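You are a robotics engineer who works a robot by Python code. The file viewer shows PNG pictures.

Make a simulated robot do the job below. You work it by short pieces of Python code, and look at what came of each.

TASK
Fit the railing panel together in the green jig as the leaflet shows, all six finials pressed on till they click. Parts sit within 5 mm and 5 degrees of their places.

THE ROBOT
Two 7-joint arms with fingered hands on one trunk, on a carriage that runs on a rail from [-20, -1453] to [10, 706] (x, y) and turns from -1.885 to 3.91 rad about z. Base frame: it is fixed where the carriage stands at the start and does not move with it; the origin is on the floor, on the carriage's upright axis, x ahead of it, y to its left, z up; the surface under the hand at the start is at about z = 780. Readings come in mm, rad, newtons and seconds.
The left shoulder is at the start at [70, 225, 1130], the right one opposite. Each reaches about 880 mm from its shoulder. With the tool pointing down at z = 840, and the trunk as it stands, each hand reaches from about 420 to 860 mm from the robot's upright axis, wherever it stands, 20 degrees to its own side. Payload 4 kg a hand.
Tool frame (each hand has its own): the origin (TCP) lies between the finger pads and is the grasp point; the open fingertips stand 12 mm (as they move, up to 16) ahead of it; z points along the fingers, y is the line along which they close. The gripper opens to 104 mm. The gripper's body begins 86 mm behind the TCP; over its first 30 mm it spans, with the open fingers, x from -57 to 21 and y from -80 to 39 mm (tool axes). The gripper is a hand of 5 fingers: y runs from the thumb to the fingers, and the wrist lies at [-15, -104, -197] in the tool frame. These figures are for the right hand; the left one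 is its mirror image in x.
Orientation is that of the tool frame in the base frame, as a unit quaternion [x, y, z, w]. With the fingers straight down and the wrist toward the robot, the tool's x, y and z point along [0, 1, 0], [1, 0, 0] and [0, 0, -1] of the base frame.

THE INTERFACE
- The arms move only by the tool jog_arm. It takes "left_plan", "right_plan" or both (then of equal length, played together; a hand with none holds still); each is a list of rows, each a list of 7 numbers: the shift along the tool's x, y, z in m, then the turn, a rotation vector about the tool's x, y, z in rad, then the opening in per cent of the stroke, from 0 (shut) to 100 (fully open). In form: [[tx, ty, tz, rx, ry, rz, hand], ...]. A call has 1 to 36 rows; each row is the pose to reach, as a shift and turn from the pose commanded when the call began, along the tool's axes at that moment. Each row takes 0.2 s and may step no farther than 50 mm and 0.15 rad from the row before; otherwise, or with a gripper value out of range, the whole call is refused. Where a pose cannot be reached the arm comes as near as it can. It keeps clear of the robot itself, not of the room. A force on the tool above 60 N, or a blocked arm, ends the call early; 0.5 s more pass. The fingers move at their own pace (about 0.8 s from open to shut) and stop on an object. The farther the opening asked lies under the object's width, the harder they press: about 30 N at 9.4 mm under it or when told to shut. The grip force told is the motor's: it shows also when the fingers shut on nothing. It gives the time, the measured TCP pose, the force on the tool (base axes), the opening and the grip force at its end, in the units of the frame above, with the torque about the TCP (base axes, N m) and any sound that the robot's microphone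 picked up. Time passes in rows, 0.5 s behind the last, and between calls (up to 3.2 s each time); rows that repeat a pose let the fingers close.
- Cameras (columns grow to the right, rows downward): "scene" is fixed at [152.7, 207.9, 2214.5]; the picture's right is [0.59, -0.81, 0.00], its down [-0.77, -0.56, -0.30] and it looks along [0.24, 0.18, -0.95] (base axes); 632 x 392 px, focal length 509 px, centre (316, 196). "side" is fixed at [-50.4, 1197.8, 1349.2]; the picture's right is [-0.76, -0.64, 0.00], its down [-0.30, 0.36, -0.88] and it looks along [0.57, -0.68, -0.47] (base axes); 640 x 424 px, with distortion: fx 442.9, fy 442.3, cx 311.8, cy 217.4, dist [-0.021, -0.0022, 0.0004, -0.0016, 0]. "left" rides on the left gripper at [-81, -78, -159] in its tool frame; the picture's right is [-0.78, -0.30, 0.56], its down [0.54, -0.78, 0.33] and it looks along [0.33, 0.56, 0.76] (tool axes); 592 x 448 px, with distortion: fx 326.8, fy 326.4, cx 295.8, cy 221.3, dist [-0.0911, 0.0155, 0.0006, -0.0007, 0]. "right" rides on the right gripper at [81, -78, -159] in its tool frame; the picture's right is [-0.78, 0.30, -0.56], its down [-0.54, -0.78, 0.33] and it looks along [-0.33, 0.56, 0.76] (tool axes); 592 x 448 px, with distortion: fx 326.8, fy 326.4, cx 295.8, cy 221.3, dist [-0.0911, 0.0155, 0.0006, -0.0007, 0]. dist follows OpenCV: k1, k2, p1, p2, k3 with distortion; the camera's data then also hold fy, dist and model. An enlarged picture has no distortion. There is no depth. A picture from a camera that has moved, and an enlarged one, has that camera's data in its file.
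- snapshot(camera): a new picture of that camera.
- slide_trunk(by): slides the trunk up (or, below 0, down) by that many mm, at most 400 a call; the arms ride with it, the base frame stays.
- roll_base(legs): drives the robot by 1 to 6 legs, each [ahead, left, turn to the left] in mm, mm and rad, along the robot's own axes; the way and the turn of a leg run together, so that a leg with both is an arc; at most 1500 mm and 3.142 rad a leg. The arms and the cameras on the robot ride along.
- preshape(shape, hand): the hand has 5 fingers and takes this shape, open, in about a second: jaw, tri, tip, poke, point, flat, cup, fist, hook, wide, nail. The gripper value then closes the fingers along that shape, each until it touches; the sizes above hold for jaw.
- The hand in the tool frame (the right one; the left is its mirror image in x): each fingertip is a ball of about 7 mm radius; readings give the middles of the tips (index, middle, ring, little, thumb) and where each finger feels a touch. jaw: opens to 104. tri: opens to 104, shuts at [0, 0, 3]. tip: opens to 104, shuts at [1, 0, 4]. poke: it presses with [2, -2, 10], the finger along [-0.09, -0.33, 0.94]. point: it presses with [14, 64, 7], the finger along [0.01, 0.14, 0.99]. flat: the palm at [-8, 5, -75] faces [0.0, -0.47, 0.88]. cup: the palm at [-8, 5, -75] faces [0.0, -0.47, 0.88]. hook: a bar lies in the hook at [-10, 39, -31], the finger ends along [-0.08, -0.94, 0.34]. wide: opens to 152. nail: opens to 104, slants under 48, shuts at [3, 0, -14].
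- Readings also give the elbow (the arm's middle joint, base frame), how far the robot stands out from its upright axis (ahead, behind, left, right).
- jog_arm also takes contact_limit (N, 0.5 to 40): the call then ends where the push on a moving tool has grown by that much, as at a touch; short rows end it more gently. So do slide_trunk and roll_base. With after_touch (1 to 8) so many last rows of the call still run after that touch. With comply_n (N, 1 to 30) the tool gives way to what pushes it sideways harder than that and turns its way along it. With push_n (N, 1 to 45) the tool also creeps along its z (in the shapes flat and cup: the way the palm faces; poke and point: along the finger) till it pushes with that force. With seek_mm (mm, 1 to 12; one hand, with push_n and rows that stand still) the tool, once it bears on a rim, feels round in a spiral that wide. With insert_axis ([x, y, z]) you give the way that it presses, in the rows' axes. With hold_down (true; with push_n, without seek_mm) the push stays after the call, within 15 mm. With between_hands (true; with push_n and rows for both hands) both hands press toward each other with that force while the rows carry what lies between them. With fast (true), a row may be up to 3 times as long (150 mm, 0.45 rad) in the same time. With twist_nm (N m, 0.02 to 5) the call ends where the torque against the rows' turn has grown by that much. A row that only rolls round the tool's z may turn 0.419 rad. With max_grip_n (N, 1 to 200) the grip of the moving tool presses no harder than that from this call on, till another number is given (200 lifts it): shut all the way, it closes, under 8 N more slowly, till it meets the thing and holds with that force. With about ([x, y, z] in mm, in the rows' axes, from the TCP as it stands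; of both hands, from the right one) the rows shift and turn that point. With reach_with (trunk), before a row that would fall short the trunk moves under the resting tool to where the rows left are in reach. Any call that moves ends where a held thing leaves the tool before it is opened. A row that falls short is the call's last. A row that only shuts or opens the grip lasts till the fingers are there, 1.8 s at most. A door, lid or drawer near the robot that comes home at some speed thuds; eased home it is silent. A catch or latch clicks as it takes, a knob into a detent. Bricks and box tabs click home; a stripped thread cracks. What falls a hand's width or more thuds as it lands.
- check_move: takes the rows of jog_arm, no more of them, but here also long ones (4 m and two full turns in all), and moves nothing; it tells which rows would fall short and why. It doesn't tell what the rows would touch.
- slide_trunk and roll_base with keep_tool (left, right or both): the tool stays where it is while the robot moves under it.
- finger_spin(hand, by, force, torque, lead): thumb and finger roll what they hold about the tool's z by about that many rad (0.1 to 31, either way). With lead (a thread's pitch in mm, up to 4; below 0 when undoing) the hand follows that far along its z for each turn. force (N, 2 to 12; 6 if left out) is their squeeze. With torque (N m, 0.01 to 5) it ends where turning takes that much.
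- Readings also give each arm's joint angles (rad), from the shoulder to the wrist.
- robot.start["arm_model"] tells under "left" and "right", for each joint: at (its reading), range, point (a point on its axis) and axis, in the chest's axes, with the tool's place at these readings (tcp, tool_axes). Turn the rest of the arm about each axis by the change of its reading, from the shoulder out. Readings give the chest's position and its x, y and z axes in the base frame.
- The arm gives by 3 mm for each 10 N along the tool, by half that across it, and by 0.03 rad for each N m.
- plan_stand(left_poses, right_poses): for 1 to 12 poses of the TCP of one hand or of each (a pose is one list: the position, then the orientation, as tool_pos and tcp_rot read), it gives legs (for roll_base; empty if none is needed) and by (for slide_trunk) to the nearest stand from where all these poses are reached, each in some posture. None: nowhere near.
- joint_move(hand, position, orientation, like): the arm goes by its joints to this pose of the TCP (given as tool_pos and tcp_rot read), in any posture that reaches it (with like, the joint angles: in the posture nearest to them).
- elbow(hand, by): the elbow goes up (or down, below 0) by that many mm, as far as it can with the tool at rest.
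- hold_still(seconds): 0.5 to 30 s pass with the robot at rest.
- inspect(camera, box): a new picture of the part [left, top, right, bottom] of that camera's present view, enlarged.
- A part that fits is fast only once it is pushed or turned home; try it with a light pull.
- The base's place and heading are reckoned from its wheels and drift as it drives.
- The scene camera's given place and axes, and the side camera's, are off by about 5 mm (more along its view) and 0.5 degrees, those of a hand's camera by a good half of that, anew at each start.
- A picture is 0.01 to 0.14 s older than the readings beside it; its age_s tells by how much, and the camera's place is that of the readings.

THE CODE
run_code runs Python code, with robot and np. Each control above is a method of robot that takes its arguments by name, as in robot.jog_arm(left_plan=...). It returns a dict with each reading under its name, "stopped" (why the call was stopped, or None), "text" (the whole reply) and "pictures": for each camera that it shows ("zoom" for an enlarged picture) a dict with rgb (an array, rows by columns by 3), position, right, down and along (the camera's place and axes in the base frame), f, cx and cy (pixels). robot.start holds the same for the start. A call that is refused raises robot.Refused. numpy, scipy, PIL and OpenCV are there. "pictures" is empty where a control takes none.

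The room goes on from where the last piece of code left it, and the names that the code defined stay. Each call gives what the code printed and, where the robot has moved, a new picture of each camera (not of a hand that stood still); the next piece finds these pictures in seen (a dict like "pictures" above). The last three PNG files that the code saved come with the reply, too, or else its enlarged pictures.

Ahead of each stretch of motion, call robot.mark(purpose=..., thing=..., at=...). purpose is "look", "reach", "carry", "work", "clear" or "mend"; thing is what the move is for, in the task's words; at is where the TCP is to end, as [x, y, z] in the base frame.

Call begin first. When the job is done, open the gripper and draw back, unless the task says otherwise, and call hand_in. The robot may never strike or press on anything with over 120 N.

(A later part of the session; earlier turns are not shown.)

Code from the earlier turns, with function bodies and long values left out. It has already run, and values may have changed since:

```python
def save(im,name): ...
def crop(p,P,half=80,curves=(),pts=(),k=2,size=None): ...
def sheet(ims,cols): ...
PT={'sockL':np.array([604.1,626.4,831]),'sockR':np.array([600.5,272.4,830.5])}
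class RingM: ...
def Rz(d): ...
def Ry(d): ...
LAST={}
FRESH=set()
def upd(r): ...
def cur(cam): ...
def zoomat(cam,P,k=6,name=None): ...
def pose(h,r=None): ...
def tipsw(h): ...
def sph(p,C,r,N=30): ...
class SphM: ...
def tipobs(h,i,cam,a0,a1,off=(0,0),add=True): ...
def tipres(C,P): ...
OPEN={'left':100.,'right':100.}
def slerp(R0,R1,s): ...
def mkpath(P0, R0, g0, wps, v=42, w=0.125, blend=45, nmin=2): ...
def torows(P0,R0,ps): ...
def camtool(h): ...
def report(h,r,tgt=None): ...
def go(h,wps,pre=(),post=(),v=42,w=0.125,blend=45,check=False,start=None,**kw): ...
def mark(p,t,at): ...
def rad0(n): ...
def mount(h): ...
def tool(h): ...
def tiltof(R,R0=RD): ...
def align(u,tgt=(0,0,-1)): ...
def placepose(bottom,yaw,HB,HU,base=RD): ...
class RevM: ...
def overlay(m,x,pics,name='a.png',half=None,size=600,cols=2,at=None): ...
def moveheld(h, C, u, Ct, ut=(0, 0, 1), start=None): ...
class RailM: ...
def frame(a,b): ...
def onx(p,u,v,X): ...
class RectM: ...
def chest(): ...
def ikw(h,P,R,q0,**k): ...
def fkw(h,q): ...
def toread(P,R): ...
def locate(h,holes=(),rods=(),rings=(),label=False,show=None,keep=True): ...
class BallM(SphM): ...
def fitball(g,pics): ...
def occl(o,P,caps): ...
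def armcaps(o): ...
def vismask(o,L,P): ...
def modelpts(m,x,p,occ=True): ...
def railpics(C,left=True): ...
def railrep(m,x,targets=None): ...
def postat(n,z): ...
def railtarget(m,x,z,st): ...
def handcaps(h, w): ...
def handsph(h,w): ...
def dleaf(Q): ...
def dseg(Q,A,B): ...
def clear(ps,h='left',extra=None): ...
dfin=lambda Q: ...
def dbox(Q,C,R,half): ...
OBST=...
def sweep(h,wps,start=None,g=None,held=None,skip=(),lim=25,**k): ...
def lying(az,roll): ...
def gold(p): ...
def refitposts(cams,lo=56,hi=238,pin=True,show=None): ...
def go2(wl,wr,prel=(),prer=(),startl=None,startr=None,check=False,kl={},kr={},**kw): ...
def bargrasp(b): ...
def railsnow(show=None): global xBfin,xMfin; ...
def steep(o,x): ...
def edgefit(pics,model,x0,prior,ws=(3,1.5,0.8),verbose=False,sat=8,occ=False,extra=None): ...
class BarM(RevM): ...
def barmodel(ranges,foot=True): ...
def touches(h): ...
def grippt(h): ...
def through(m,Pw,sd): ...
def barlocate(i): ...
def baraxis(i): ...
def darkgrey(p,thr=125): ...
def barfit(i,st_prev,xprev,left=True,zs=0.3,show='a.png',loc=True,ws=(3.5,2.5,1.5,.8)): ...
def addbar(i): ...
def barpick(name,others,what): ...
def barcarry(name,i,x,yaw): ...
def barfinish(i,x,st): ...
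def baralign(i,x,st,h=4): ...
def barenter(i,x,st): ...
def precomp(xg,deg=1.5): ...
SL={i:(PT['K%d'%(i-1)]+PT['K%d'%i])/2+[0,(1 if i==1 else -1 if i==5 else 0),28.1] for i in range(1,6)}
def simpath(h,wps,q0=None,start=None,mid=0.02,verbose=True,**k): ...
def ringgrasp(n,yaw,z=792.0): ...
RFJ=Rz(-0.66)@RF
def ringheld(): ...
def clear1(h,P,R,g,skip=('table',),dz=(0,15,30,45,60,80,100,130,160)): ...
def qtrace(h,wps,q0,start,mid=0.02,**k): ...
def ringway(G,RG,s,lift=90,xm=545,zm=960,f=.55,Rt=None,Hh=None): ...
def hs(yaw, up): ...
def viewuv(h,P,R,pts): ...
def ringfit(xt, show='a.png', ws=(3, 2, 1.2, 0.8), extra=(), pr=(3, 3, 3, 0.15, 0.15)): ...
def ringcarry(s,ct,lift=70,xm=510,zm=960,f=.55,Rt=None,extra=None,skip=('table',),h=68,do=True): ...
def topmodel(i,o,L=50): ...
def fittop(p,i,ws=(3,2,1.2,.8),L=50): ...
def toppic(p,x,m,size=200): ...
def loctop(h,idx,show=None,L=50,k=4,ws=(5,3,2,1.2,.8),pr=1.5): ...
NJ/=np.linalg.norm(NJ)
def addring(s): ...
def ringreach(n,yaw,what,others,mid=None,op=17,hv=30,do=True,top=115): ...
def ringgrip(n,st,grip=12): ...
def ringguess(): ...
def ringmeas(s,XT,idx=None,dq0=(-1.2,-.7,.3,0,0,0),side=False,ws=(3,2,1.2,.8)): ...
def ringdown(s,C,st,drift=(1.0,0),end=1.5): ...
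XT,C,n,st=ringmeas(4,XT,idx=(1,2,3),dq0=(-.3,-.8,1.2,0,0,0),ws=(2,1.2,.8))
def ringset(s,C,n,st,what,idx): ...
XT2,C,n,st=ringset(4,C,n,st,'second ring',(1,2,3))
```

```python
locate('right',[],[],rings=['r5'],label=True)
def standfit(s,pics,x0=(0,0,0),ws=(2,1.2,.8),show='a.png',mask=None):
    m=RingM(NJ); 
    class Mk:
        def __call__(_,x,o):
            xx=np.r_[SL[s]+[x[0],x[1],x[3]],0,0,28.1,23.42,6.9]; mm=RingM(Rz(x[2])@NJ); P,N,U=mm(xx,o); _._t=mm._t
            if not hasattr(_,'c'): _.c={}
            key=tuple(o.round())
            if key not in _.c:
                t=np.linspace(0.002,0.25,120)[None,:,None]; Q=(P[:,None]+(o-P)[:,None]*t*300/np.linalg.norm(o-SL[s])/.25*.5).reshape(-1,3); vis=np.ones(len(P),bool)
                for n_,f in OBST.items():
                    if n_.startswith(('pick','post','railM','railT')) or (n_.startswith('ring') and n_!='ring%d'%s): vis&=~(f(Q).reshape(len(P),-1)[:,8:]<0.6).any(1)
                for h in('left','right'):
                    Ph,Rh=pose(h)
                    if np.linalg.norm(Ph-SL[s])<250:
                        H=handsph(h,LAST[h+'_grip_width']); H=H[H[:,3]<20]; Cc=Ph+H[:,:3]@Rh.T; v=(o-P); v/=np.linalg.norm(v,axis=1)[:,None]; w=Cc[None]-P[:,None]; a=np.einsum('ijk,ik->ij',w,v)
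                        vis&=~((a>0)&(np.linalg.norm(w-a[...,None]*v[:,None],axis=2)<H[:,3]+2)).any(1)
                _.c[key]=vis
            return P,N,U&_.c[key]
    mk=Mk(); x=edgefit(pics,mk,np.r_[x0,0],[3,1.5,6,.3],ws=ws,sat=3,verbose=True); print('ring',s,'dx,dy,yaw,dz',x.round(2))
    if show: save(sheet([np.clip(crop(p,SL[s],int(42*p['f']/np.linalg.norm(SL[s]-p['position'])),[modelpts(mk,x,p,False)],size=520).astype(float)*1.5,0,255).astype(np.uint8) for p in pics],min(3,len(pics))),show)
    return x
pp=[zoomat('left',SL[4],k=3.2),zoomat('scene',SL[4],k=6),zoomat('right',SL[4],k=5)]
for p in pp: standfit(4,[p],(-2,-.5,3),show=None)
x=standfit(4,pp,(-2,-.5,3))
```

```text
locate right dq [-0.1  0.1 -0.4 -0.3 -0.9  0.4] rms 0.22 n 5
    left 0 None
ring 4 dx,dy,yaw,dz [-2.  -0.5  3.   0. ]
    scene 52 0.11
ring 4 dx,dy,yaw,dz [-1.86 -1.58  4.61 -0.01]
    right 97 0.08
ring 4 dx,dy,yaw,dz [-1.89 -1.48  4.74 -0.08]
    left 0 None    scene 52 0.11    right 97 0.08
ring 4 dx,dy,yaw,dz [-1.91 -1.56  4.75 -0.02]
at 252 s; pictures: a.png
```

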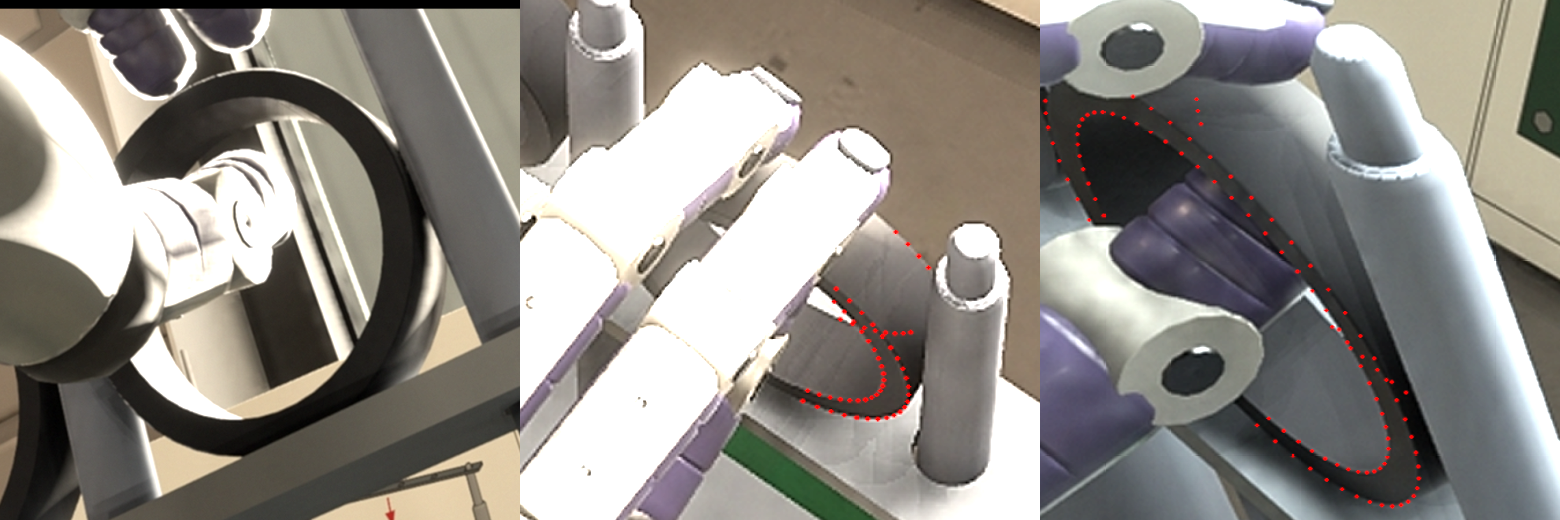

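```python
P,R=st; Cr=SL[4]+[x[0],x[1],0]; t=P+np.array(LAST['left_fingertips'])@R.T; print(t[[0,1,4]]-Cr)
mid=t[:2].mean(0); d=np.array([Cr[0]+1.5-mid[0],Cr[1]-mid[1],0]); dz=mid[2]-(Cr[2]+34.05); print(d,dz)
mark('mend','second ring',P+d-[0,0,dz])
r=go('left',[(P+d-[0,0,dz-2.5],R,16,2.5),(P+d-[0,0,dz+1.2],R,16,0.8)],start=st,blend=1,contact_limit=1.5)
def standmeas(s,x0=(0,0,0),side=False,right=True):
    pp=[zoomat('scene',SL[s],k=6)]
    if right:
        locate('right',[],[],rings=[n for n in['r5'] if n in PT],label=True); pp.append(zoomat('right',SL[s],k=5))
    if side: pp.append(zoomat('side',SL[s],k=6))
    return standfit(s,[p for p in pp if p is not None],x0)
x=standmeas(4,x[:3])
```

```text
[[ 1.156 -8.024 41.731]
 [ 1.749  8.867 40.319]
 [ 1.899  1.922  9.919]]
[ 0.048 -0.421  0.   ] 6.975012476353186
left t=253.7 P=[ 598.4  515.7 1011.6] tilt=[ -0.89 -91.89  -0.98] F=[-0.4 -0.7  0. ] Tq=[0.03 0.   0.  ] w=18.0 grip=0.1 err=[ 1.9 -1.  -0.7] [ 3.  2. -6.]
   q [ 0.988  0.663 -1.747  1.787 -1.337 -1.592  2.054] elbow [ 307.2  812.2 1032.5] chest z 1189.9 stopped: None
   > left joints allow a turn about the tool's z of: [4.712, -2.443]
  locate right dq [-0.1  0.1 -0.5 -0.4 -0.8  0.4] rms 0.27 n 5
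    scene 50 0.1    right 70 0.08
ring 4 dx,dy,yaw,dz [-1.84 -1.56  4.69  0.02]
at 254 s; pictures: scene, left, side, a.png
```

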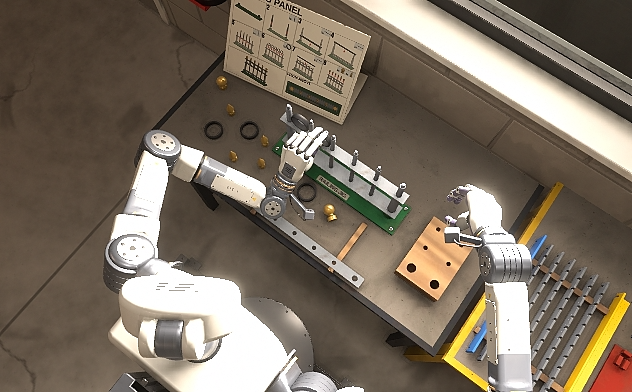

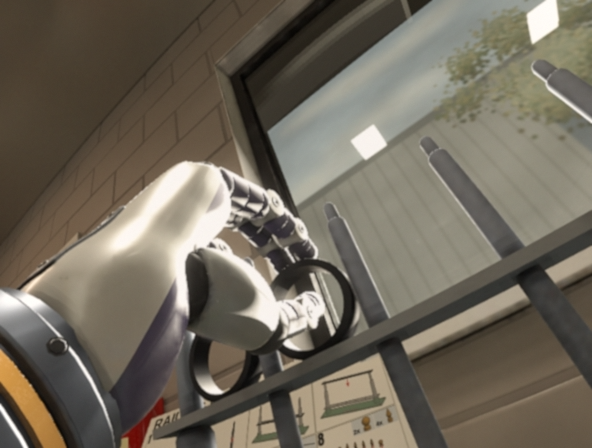

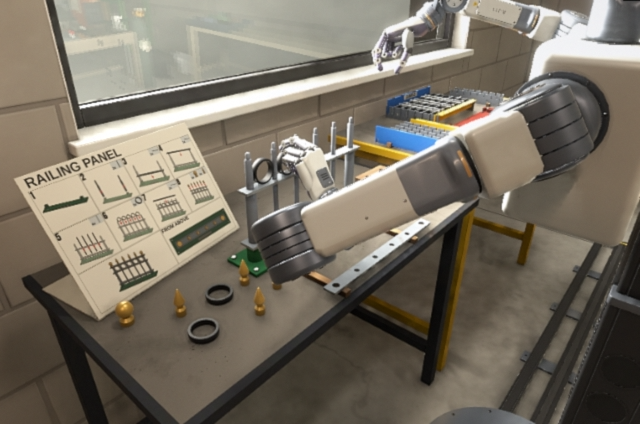

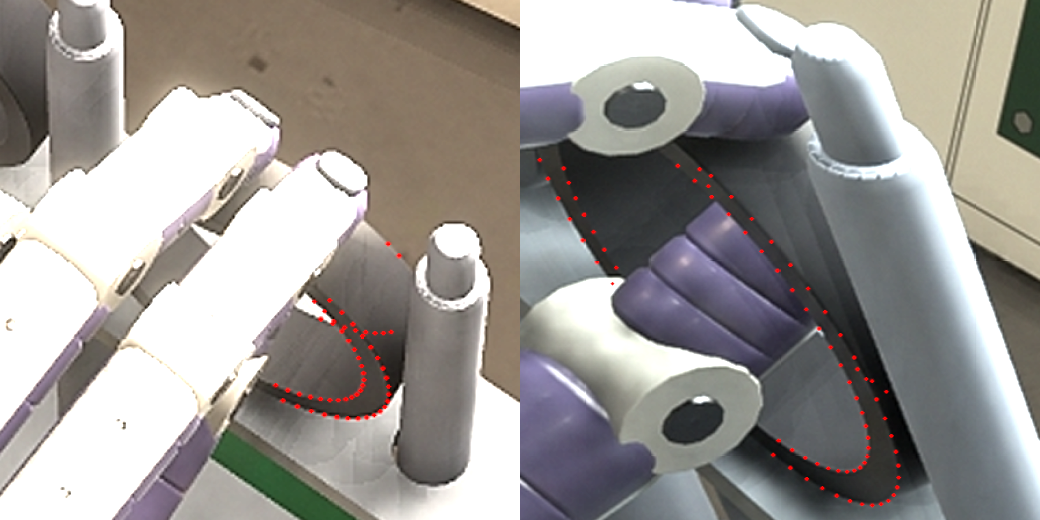

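```python
P,R=tool('left'); print(LAST['left_fingertips'])
r=go('left',[(P-[0,0,3.0],R,16,0.8)],start=(P,R),contact_limit=1.8); print(LAST['left_fingertips'])
x=standmeas(4,x[:3])
```

```text
[[-9.4, 15.4, 4.1], [8.9, 15.8, 3.8], [25.4, -7.2, -54.8], [36.3, -8.5, -61.5], [0.6, -16.4, 3.6]]
left t=255.3 P=[ 596.8  514.9 1012.1] tilt=[ -0.8  -91.95  -0.8 ] F=[ 0.  -0.2  2.4] Tq=[-0.02  0.   -0.02] w=17.5 grip=0.0 err=[-0.9 -0.5  3.4] [ 2. -2.  1.]
   q [ 0.984  0.661 -1.745  1.784 -1.34  -1.593  2.056] elbow [ 307.1  811.2 1033.1] chest z 1190.0 stopped: stopped in row 6 (left hand): the force on the tool changed by as much as was asked; the commanded pose now lies on the row's line, as far along as the tool got
   > left_touch: [[-6.3, 10.6, 4.4], [6.6, 10.8, 3.5], -, -, -]
   > left joints allow a turn about the tool's z of: [4.712, -2.443]
   > stopped in row 6 (left hand): the force on the tool changed by as much as was asked; the commanded pose now lies on the row's line, as far along as the tool got
[[-8.5, 16.1, 4.8], [9.5, 15.9, 4.4], [25.4, -7.2, -54.8], [36.3, -8.5, -61.5], [0.6, -16.4, 3.6]]
  locate right dq [-0.1  0.1 -0.4 -0.3 -0.9  0.3] rms 0.21 n 5
    scene 51 0.11    right 70 0.08
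ring 4 dx,dy,yaw,dz [-1.86 -1.51  4.64  0.05]
at 255 s; pictures: scene, side, a.png
```

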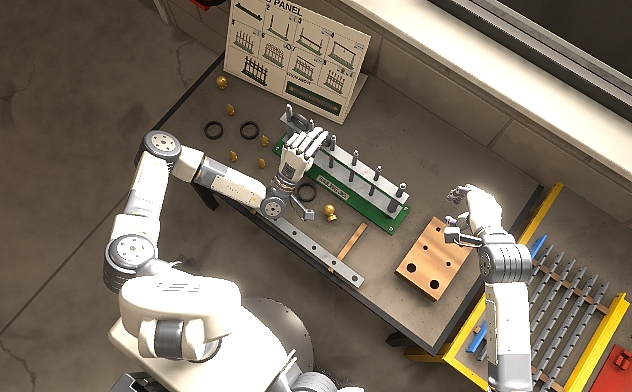

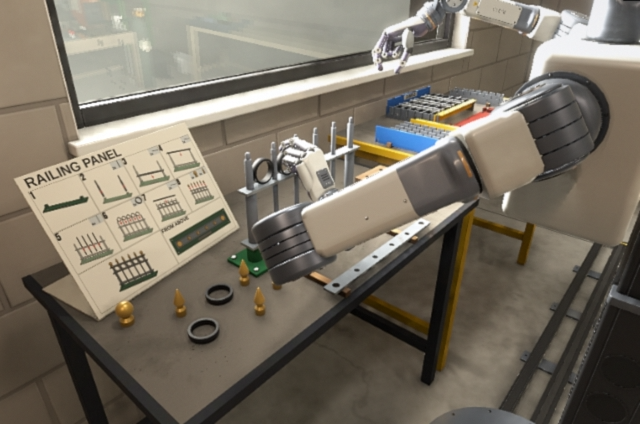

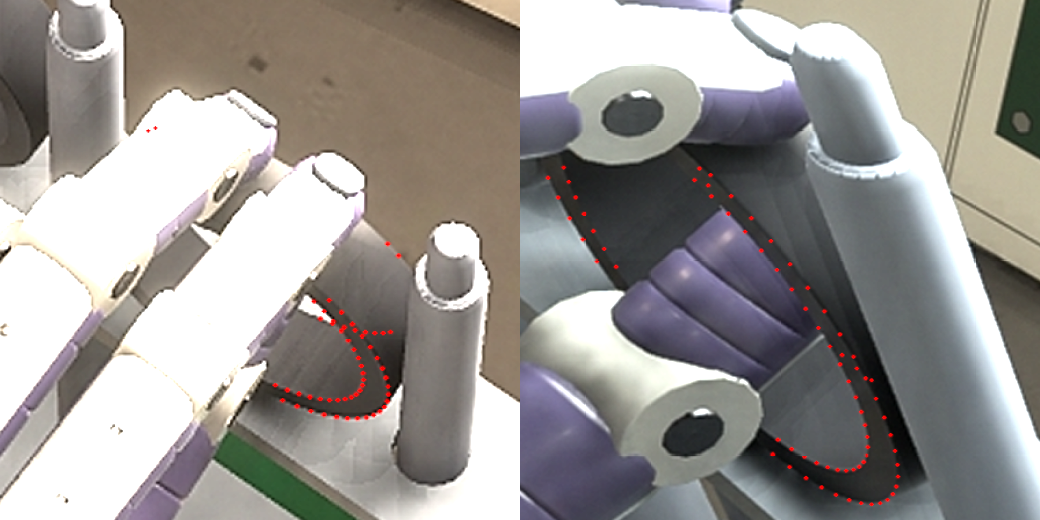

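```python
P,R=tool('left'); Cr=SL[4]+[x[0],x[1],0]; D=Rz(-4.6); Pt=Cr+D@(P-Cr)+[0.3,0.3,0]
r=go('left',[(Pt,D@R,16,2)],w=0.016,start=(P,R))
x=standmeas(4,(x[0],x[1],1))
```

```text
left t=257.4 P=[ 597.7  516.1 1011.7] tilt=[ -4.14 -91.88  -4.14] F=[0.4 0.5 1.5] Tq=[ 0.03 -0.03  0.  ] w=17.1 grip=0.0 err=[0.6 0.3 0.2] [ 2. -1.  6.]
   q [ 1.     0.696 -1.761  1.787 -1.367 -1.541  2.135] elbow [ 303.5  818.3 1040.6] chest z 1190.0 stopped: None
   > left_touch: [[-6.2, 10.6, 3.3], [7.0, 10.5, 4.2], -, -, -]
   > left joints allow a turn about the tool's z of: [4.712, -2.618]
  locate right dq [-0.1  0.1 -0.5 -0.3 -0.8  0.4] rms 0.26 n 5
    scene 52 0.13    right 69 0.12
ring 4 dx,dy,yaw,dz [-1.59 -1.45  4.14  0.1 ]
at 257 s; pictures: scene, left, side, a.png
```

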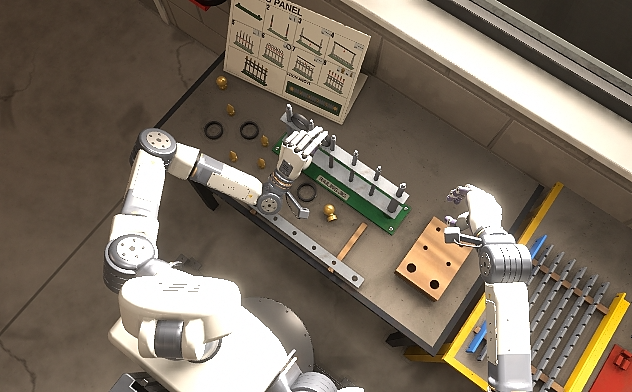

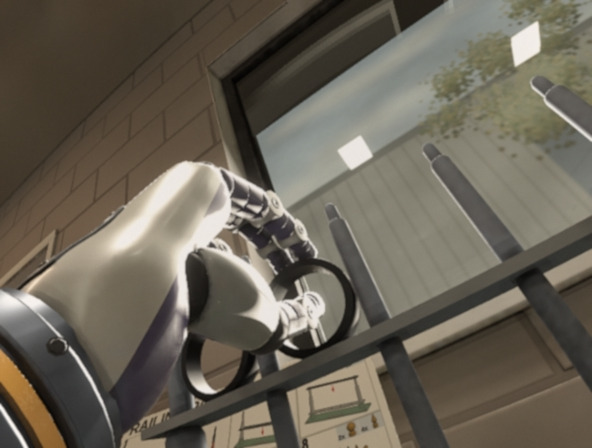

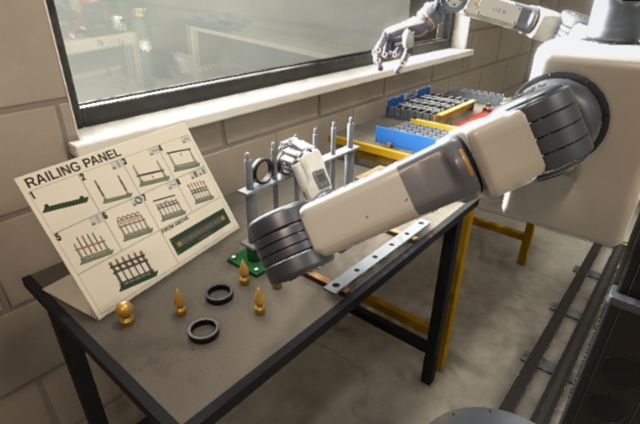

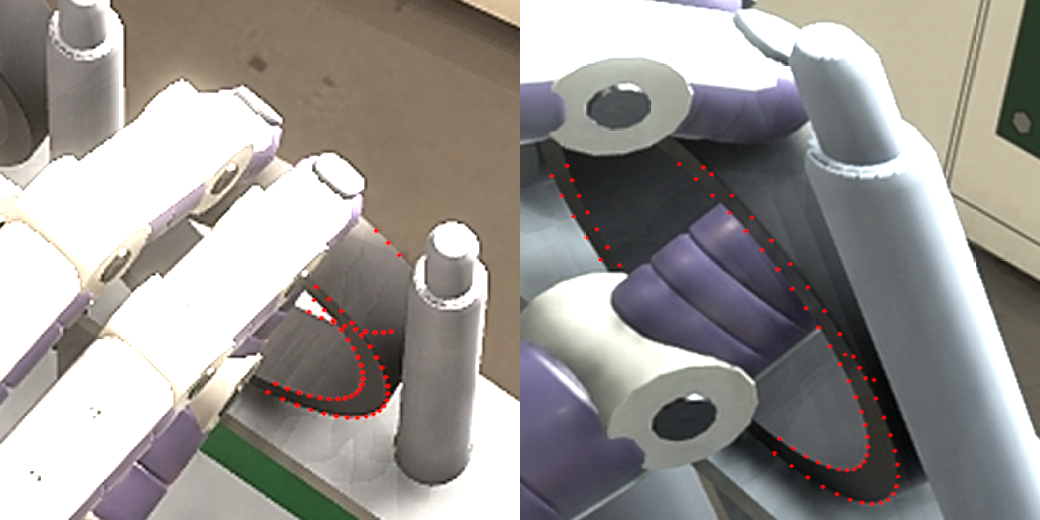

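```python
P,R=tool('left'); Cr=SL[4]+[x[0],x[1],0]; D=Rz(-5); Pt=Cr+D@(P-Cr)+[0.0,0.7,-0.3]
r=go('left',[(Pt,D@R,16,2)],w=0.02,start=(P,R))
x=standmeas(4,(x[0],x[1],2))
```

```text
left t=259.3 P=[ 599.2  516.5 1011.8] tilt=[ -8.22 -91.91  -8.04] F=[-0.4 -0.1  2.7] Tq=[-0.01  0.02  0.01] w=18.0 grip=0.0 err=[ 1.  -0.9  0.8] [ 0. -3. -1.]
   q [ 1.016  0.73  -1.78   1.778 -1.408 -1.487  2.241] elbow [ 299.2  829.5 1044.8] chest z 1190.0 stopped: None
   > left_touch: [[-6.7, 10.5, 2.8], [7.0, 10.7, 3.1], -, -, -]
   > left joints allow a turn about the tool's z of: [4.712, -2.967]
  locate right dq [-0.1  0.1 -0.4 -0.2 -0.9  0.3] rms 0.19 n 5
    scene 54 0.11    right 70 0.08
ring 4 dx,dy,yaw,dz [-1.57 -1.39  2.67  0.05]
at 259 s; pictures: scene, left, side, a.png
```

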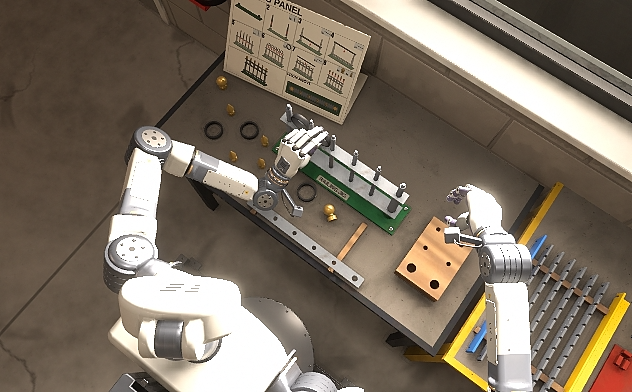

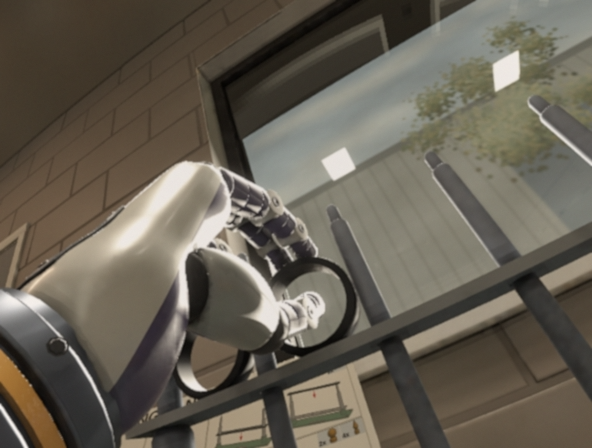

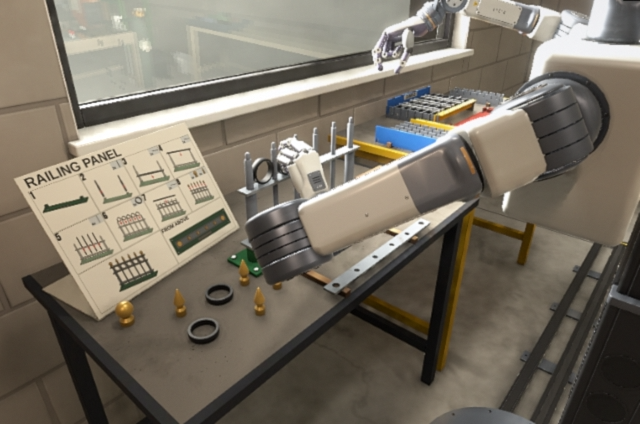

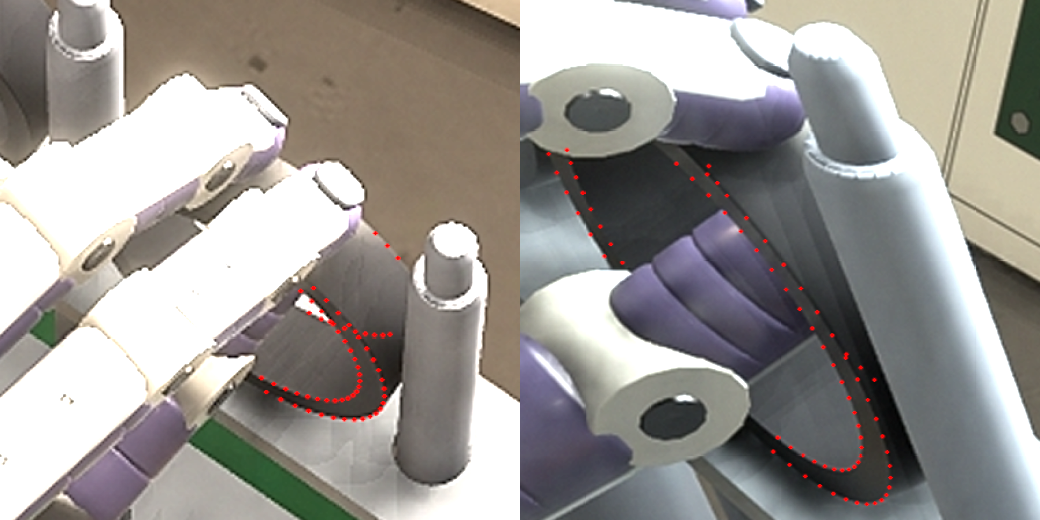

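```python
P,R=tool('left'); Cr=SL[4]+[x[0],x[1],0]; D=Rz(-4); Pt=Cr+D@(P-Cr)+[0.0,0.4,0]
r=go('left',[(Pt,D@R,16,2),(Pt+[0,0,8],D@R,16,3)],w=0.02,blend=0.1,start=(P,R))
x=standmeas(4,(x[0],x[1],1))
```

```text
left t=261.5 P=[ 597.7  516.5 1018. ] tilt=[-11.48 -91.38 -11.21] F=[ 1.   0.3 -1.5] Tq=[-0.02  0.    0.  ] w=17.1 grip=0.1 err=[ 0.  -1.  -1.2] [3. 5. 0.]
   q [ 1.04   0.768 -1.787  1.794 -1.431 -1.433  2.311] elbow [ 294.2  836.7 1055.3] chest z 1190.0 stopped: None
   > left joints allow a turn about the tool's z of: [4.712, -3.142]
  locate right dq [-0.1  0.1 -0.4 -0.3 -0.9  0.5] rms 0.19 n 5
    scene 59 0.19    right 83 0.21
ring 4 dx,dy,yaw,dz [-2.56 -0.38 -2.02  0.32]
at 262 s; pictures: scene, left, side, a.png
```

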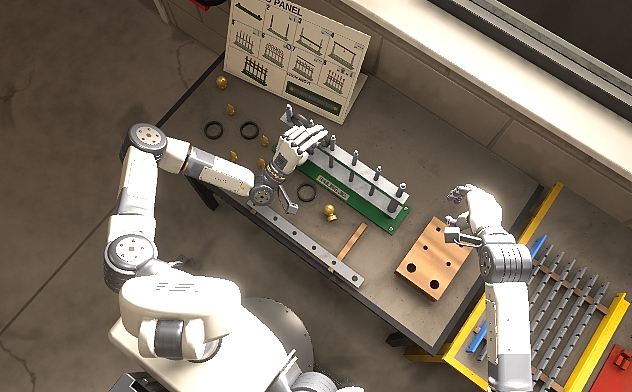

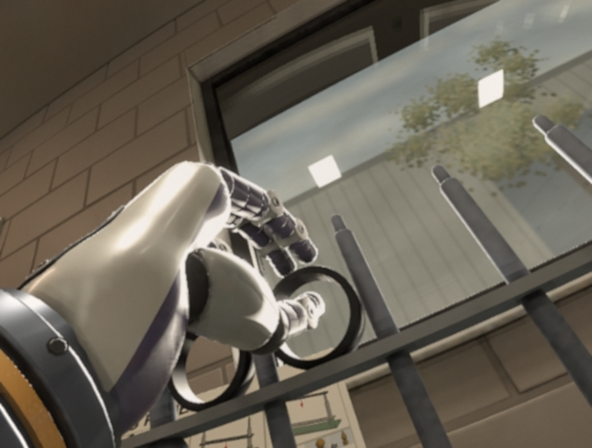

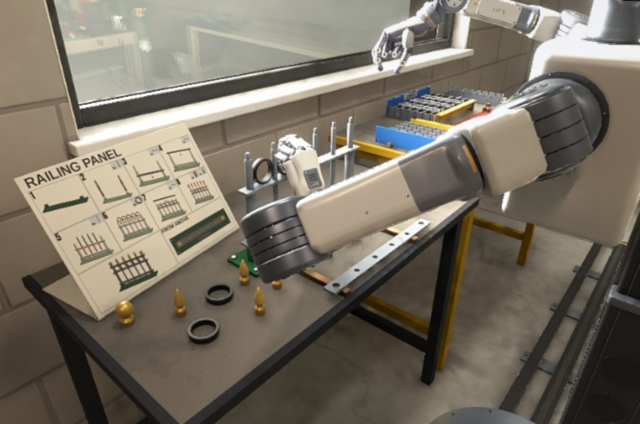

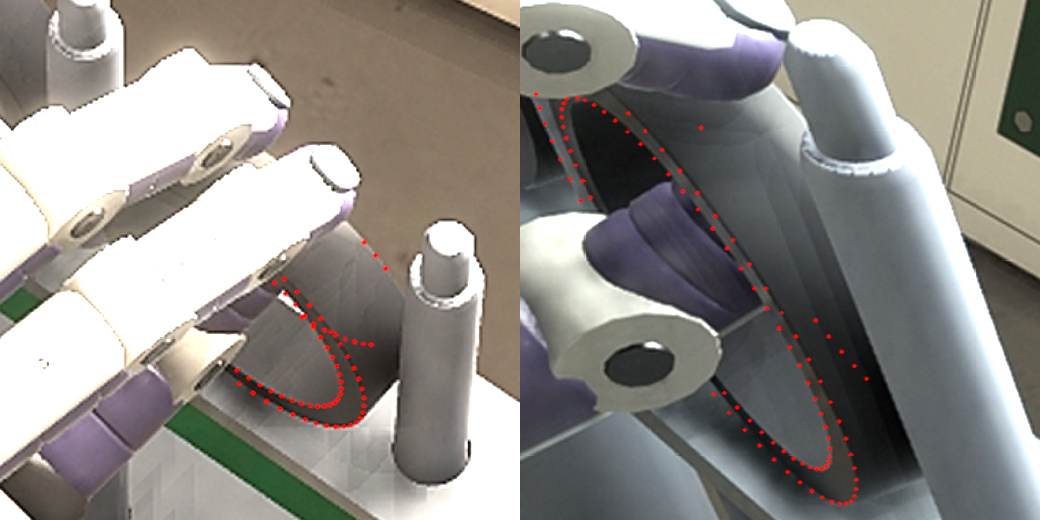

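```python
FRESH.discard('right'); FRESH.discard('scene')
locate('right',[],[],rings=['r5'],label=True)
pp=[zoomat('scene',SL[4],k=6),zoomat('right',SL[4],k=5)]
for x0 in((-2.5,-.4,-2),(-2.5,0,-4),(-1.5,0,-4),(-2,-1,-6)): x=standfit(4,pp,x0,show=None)
x=standfit(4,pp,x[:3])
cur('left')['dq'][:]=(-.3,-.8,.8,0,0,0); P,R=loctop('left',(1,2,3),ws=(2.5,1.5,1,.8))
XT2,C,n=ringfit((R.T@(SL[4]+[x[0],x[1],0]-P),R.T@Rz(x[2])@NJ),ws=(1.5,1,.8),show='b.png'); print(C-SL[4],np.degrees(n[1]-NJ[1]),np.degrees(n[2]))
```

```text
locate right dq [ 0.   0.1 -0.5 -0.3 -0.9  0.5] rms 0.22 n 5
    scene 55 0.1    right 77 0.07
ring 4 dx,dy,yaw,dz [-2.15 -0.61 -3.24  0.03]
    scene 56 0.1    right 78 0.06
ring 4 dx,dy,yaw,dz [-2.15 -0.61 -3.24  0.02]
    scene 55 0.09    right 73 0.07
ring 4 dx,dy,yaw,dz [-2.14 -0.61 -3.24  0.03]
    scene 56 0.1    right 76 0.07
ring 4 dx,dy,yaw,dz [-2.15 -0.63 -3.25  0.04]
    scene 55 0.09    right 77 0.06
ring 4 dx,dy,yaw,dz [-2.15 -0.62 -3.24  0.04]
  loctop left dq [-0.8 -0.8  0.8  1.1 -1.3  1.3] rms 0.73 n 6
    left 118 0.09
ring in tool [ -1.56 -24.78  -0.74] axis [10.89 -2.01] | world [597.85 516.55 994.34] [ 0.998 -0.058 -0.002]
[-2.88  -0.679  0.023] -2.6905229183515726 -0.11409021852815569
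at 262 s; pictures: a.png, b.png
```

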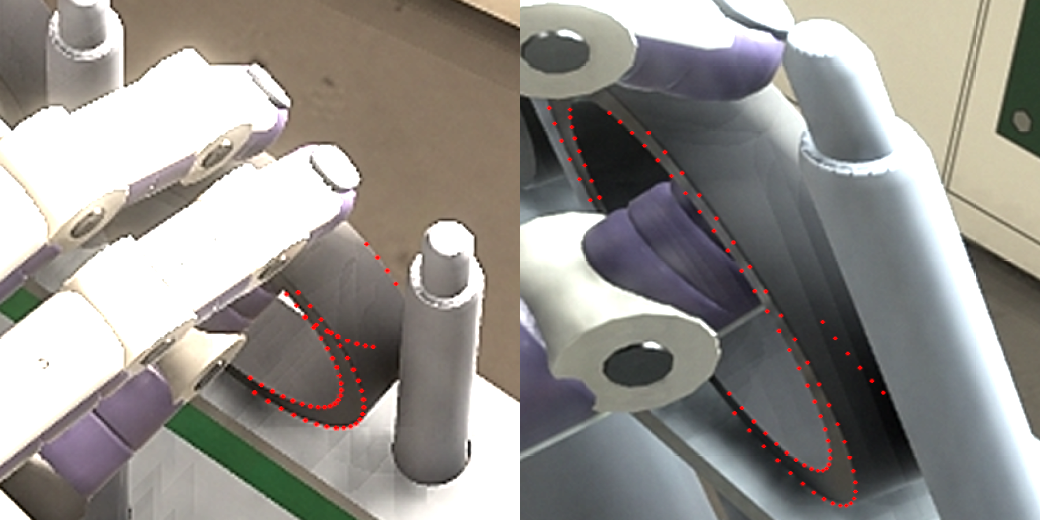

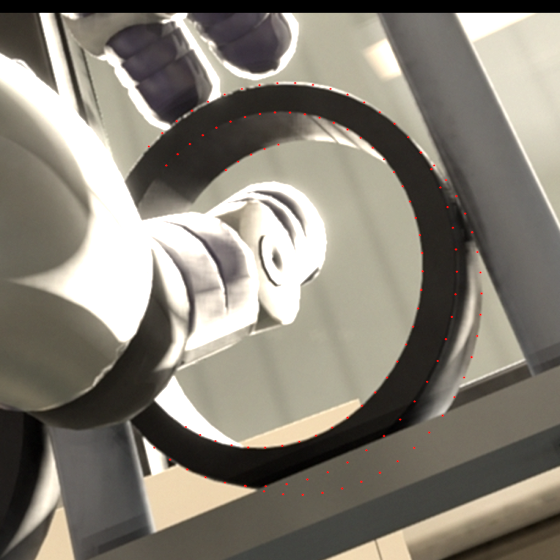

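```python
addring(4)
mark('clear','second ring',[540,520,1018])
st=ringreach('r2',38,'third ring',['r3'],mid=[505,700,985])
```

```text
24 rows; clearances: {'railM': (14.9, 0, [0, -30, -23, 10]), 'pick4': (11.9, 0, [9, 19, -2, 8]), 'pick3': (12.7, 0, [-9, 15, 4, 8]), 'ring5': (27.2, 0, [26, 0, -44, 9]), 'ring4': (5.6, 1, [9, 15, 4, 8]), 's1': (28.8, 23, [-9, 16, 4, 8]), 'table': (30.2, 23, [-9, 16, 4, 8])}
min margin 0.09 max step 0.2 [ 0.57  1.28 -0.91  1.81  0.6  -1.12  1.37]
24 rows: every row is in reach
left fingertips at the last pose, as now bent (base frame): [[540.0, 868.0, 817.0], [530.0, 882.0, 817.0], [502.0, 882.0, 876.0], [494.0, 890.0, 883.0], [510.0, 856.0, 818.0]]
left t=266.6 P=[522.8 867.3 821.8] tilt=[-0.    0.17 37.82] F=[-0.6  0.7  1.2] Tq=[0.02 0.02 0.01] w=18.1 grip=0.1 err=[ 2.1  0.9 -0.2] [-1.  3. -3.]
   q [ 1.178  1.328 -1.637  1.796  0.654 -1.011  1.52 ] elbow [ 166.2  942.8 1153.1] chest z 1190.6 stopped: None
   > left joints allow a turn about the tool's z of: [0.698, -2.269]
  locate left dq [-0.5  1.  -1.5 -1.8 -0.3 -0.6] rms 0.74 n 2
[522.471 867.952 822.03 ] [ 0.03  0.3  37.95] ring in tool [ -0.237 -27.948  34.789]
at 267 s; pictures: scene, left, side, a.png
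```

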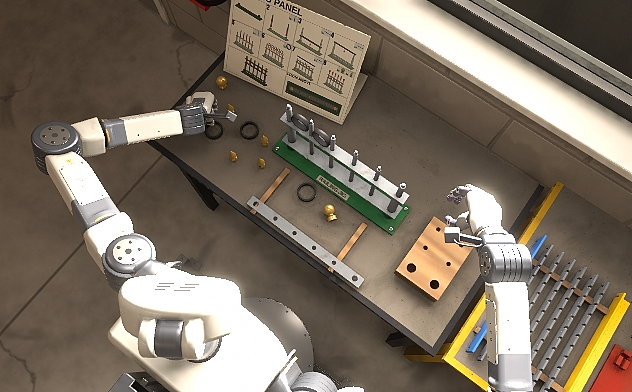

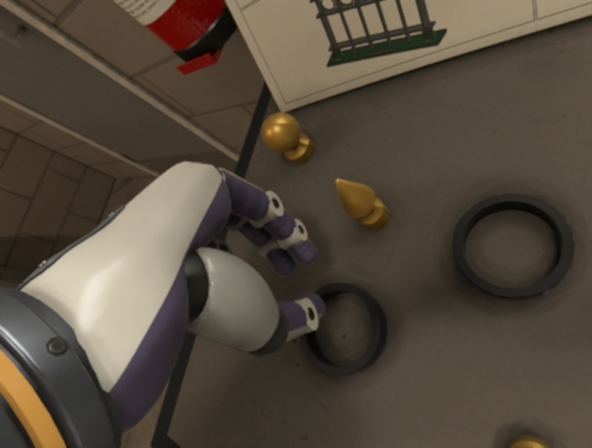

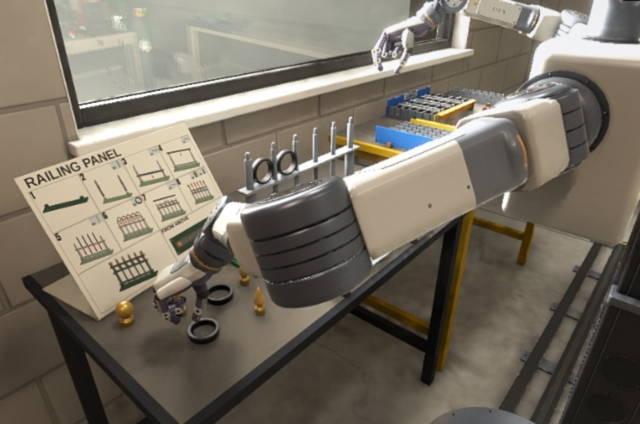

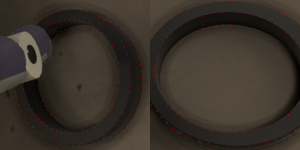

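```python
def ringgrip(n,st,grip=12):
    P,R=st; G=PT[n]-R@np.array([0,-25.3,5.9])
    r=go('left',[(np.r_[G[:2],G[2]+12],R,None,9),(G,R,None,5)],start=(P,R),blend=5,contact_limit=4)
    if r['stopped'] is not None: print('touched'); return None
    P,R=tool('left'); b=R.T@(PT[n]-P); print('ring in tool',b); dz=float(np.clip(P[2]-791.8,0,2.4))
    r=upd(robot.jog_arm(left_plan=torows(P,R,[(P-[0,0,dz*.5],R,6),(P-[0,0,dz],R,0),(P-[0,0,dz],R,0),(P-[0,0,dz],R,0)]),max_grip_n=grip)); OPEN['left']=0; report('left',r,(P-[0,0,dz],R,0)); print(LAST['left_fingertips'])
    XT,C,nn=ringfit((ringguess(),np.array([0,0,1.])),pr=(3,3,.7,.05,.05),ws=(2,1.2,.8)); return XT
XT=ringgrip('r2',st)
```

```text
left t=268.6 P=[520.2 863.3 793.6] tilt=[-0.    0.17 37.82] F=[-0.1  0.4  0.5] Tq=[ 0.03 -0.02  0.  ] w=18.1 grip=0.0 err=[-0.2 -2.8  0.4] [ 0. -2. -2.]
   q [ 1.122  1.295 -1.649  1.763  0.593 -0.972  1.583] elbow [ 177.2  939.3 1141.4] chest z 1190.6 stopped: None
   > left joints allow a turn about the tool's z of: [0.698, -2.269]
ring in tool [  1.471 -23.948   5.968]
left t=270.2 P=[520.6 863.3 791.3] tilt=[-0.    0.17 37.82] F=[0.2 1.  1.9] Tq=[-0.02  0.    0.01] w=5.8 grip=12.1 err=[ 0.4 -0.8 -0.5] [ 1.  1. -1.]
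   q [ 1.117  1.293 -1.651  1.759  0.588 -0.969  1.587] elbow [ 177.3  941.1 1138.7] chest z 1190.6 stopped: None
   > left_mean force: [0.16, 0.6, 1.47]
   > left_touch: [[-6.9, 1.7, 2.5], [8.2, 2.5, 3.5], -, -, [0.7, -2.2, 1.5]]
   > left joints allow a turn about the tool's z of: [0.698, -2.269]
[[-7.9, 5.8, 2.6], [9.0, 6.5, 2.2], [25.6, -5.9, -63.3], [36.5, -6.7, -68.5], [-1.6, -6.9, 1.8]]
    left 140 0.08
ring in tool [  0.35 -25.42   4.51] axis [-0.12 -0.7 ] | world [500.59 848.58 786.66] [-0.009 -0.01  -1.   ]
at 270 s; pictures: scene, left, side, a.png
```

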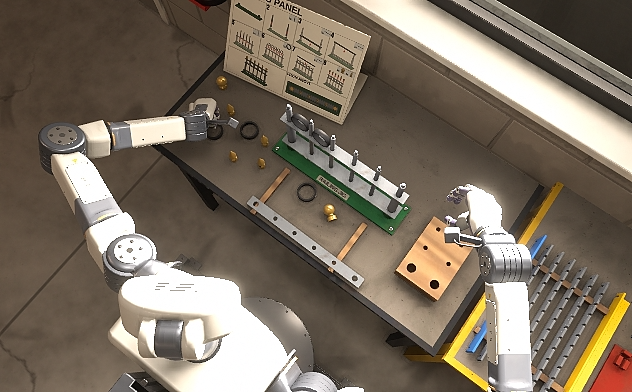

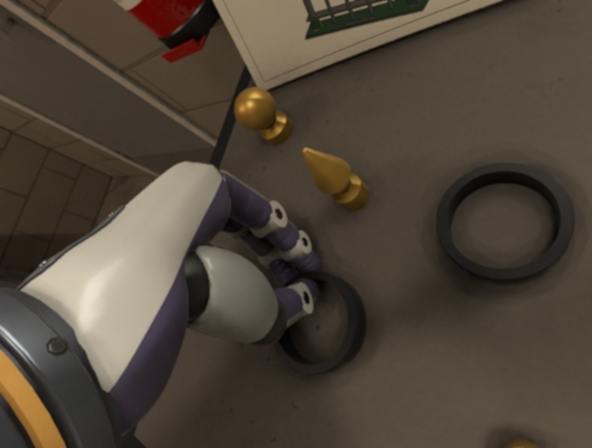

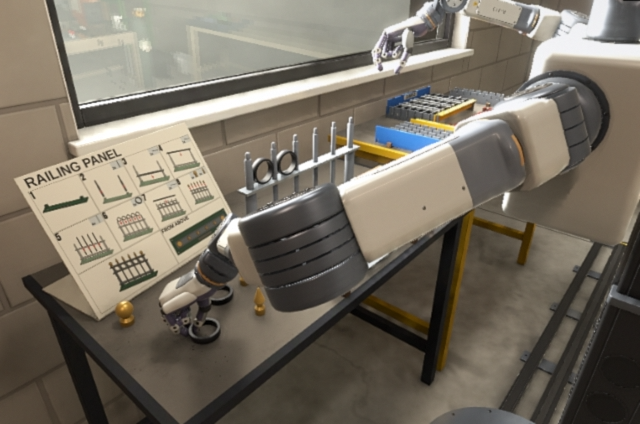

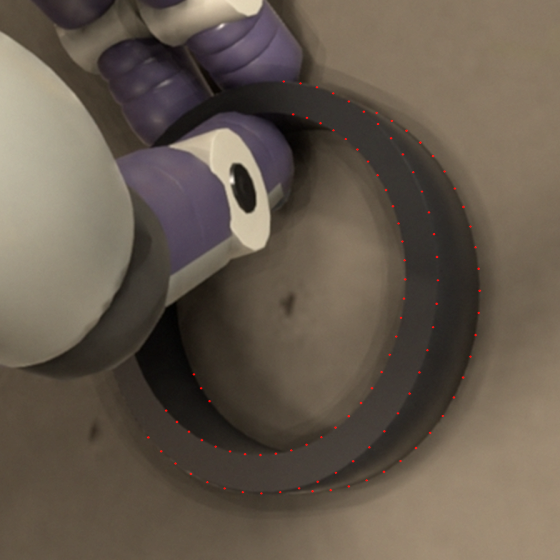

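```python
mark('carry','third ring',SL[3]+[-4,0,26]); del PT['r2']
RT1=Ry(-5)@RFJ
r=ringcarry(3,np.r_[0,-26.2,3.5],lift=95,xm=515,zm=965,h=72,Rt=RT1)
locate('right',[],[],rings=['r5'],label=True)
XT,C,n,st=ringmeas(3,(np.r_[ringguess()[:2]-[0,1.5],3.7],np.array([0,-.06,1.])),idx=(1,2,3))
```

```text
28 rows; clearances: {'s1': (23.2, 0, [-9, 23, -19, 8]), 'pick3': (7.5, 27, [21, -40, 0, 2]), 'pick2': (7.5, 27, [-21, -40, 0, 2])}
min margin 0.16 max step 0.17
28 rows: every row is in reach
left fingertips at the last pose, as now bent (base frame): [[596.0, 440.0, 1098.0], [596.0, 457.0, 1099.0], [530.0, 473.0, 1080.0], [526.0, 485.0, 1079.0], [595.0, 447.0, 1085.0]]
left t=276.2 P=[ 595.2  447.5 1091.3] tilt=[ -0.71 -94.93  -0.71] F=[-0.6 -0.3 -1.4] Tq=[0.   0.04 0.02] w=5.8 grip=11.9 err=[ 1.   0.1 -0.8] [-0.  1. -4.]
   q [ 1.129  0.522 -1.742  1.869 -1.236 -1.628  1.845] elbow [ 349.4  771.8 1056.6] chest z 1188.4 stopped: None
   > left_touch: [[-5.8, 1.9, 3.0], [8.8, 1.0, 2.8], -, -, [0.1, -1.5, 2.4]]
   > left joints allow a turn about the tool's z of: [3.491, -2.269]
[[-7.9, 5.8, 2.6], [9.0, 6.5, 2.2], [25.1, -5.2, -64.4], [36.7, -6.0, -71.5], [-0.2, -7.2, 0.5]]
  locate right dq [-0.1  0.1 -0.4 -0.3 -0.9  0.5] rms 0.2 n 5
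  loctop left dq [-2.  -0.4  0.9  1.3 -1.6  0.1] rms 0.81 n 6
    left 127 0.09
ring in tool [ -0.06 -26.21   2.79] axis [ 0.59 -5.41] | world [ 597.52  448.18 1066.58] [ 1.    -0.003 -0.006]
    left 132 0.14    scene 93 0.15    right 131 0.18
ring in tool [  0.09 -26.19   3.3 ] axis [ 0.77 -5.67] | world [ 598.03  448.32 1066.64] [ 1.     0.001 -0.011]
off slot [-1.87  0.98 72.37] yaw 0.69 pitch -0.62
at 276 s; pictures: scene, left, side, b.png, a.png
```

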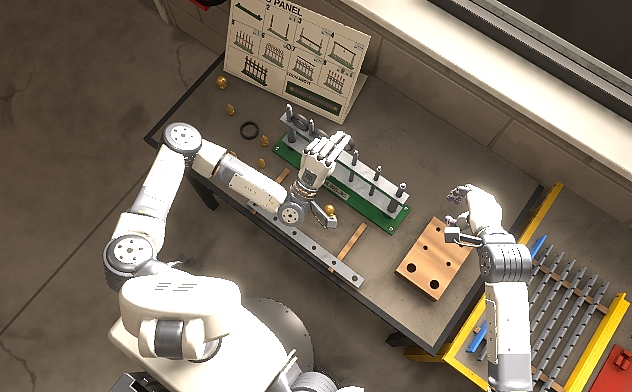

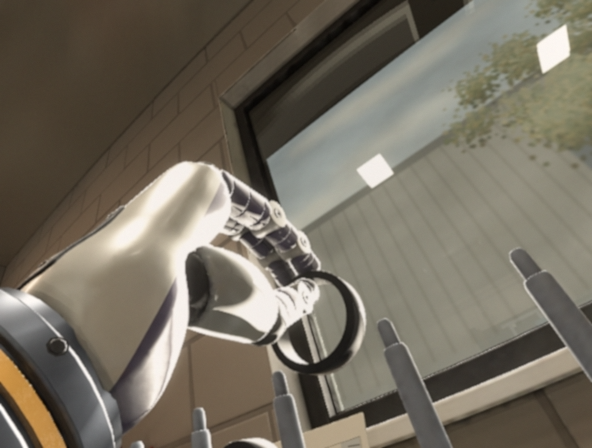

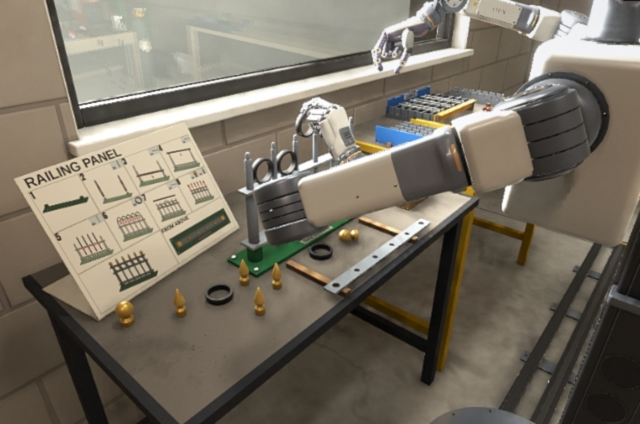

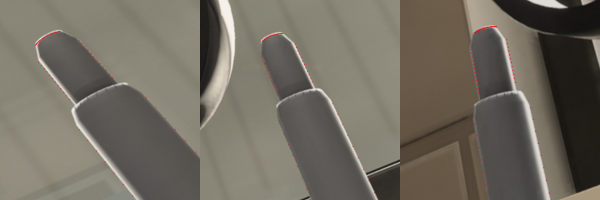

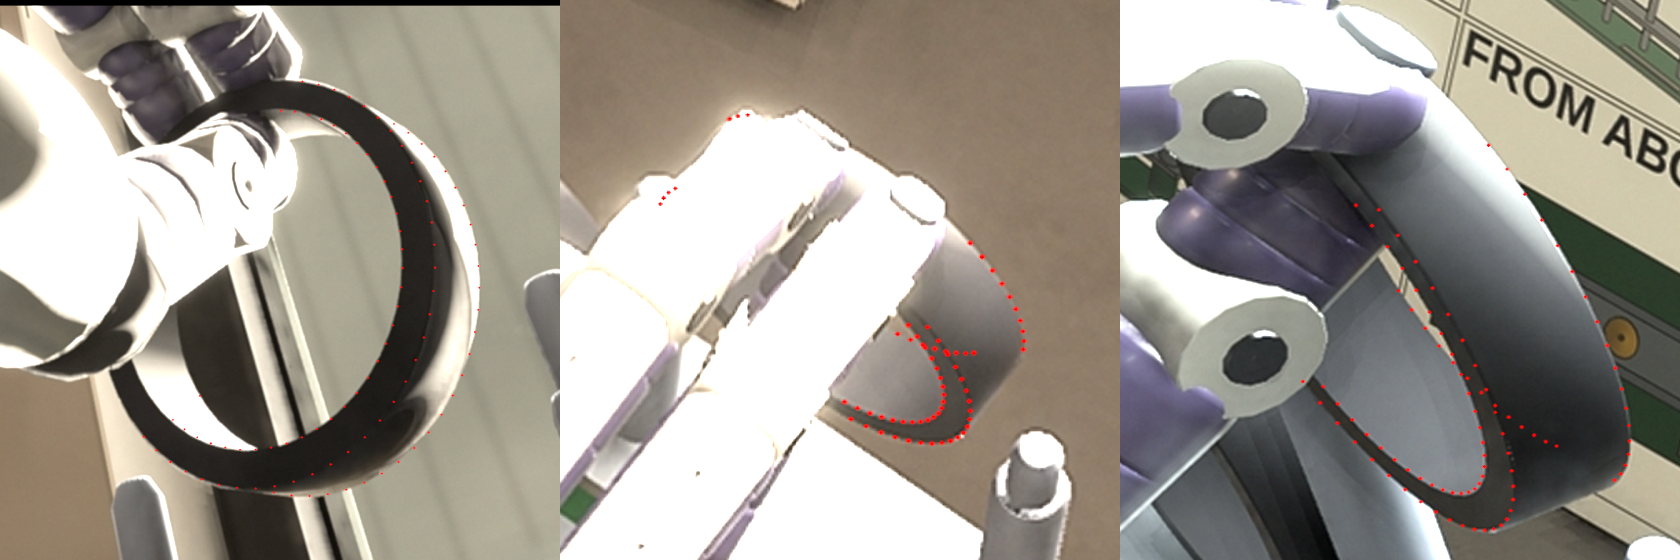

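```python
r=ringdown(3,C,st,drift=(0,0),end=4)
locate('right',[],[],rings=['r5'],label=True)
XT,C,n,st=ringmeas(3,XT,idx=(0,1,2),dq0=(-.8,-.6,.9,0,0,0),ws=(2,1.2,.8))
```

```text
left t=279.7 P=[ 596.1  447.2 1024.1] tilt=[ -0.71 -94.93  -0.71] F=[ 0.1  0.4 -1.4] Tq=[-0.04  0.   -0.04] w=4.4 grip=12.3 err=[ 1.8 -0.2  0. ] [ 1.  2. -3.]
   q [ 1.042  0.466 -1.806  1.705 -1.312 -1.686  1.962] elbow [ 342.1  754.1 1021.9] chest z 1189.4 stopped: None
   > left_touch: [[-7.1, 0.9, 3.3], [8.2, 2.2, 2.7], -, -, [0.4, -3.2, 2.2]]
   > left joints allow a turn about the tool's z of: [4.712, -1.92]
  locate right dq [-0.   0.1 -0.5 -0.3 -0.8  0.4] rms 0.24 n 5
  loctop left dq [-0.8 -0.4  0.2  0.4 -0.5  0.4] rms 0.59 n 4
    left 131 0.12
ring in tool [  0.56 -26.61   3.21] axis [-0.25 -5.57] | world [600.01 447.6  997.61] [ 1.    -0.018 -0.01 ]
    left 130 0.12    scene 95 0.17    right 104 0.14
ring in tool [  0.78 -26.43   3.65] axis [-0.18 -5.2 ] | world [600.43 447.82 997.83] [ 1.    -0.016 -0.003]
off slot [0.53 0.48 3.56] yaw -0.29 pitch -0.18
at 280 s; pictures: scene, left, side, b.png, a.png
```

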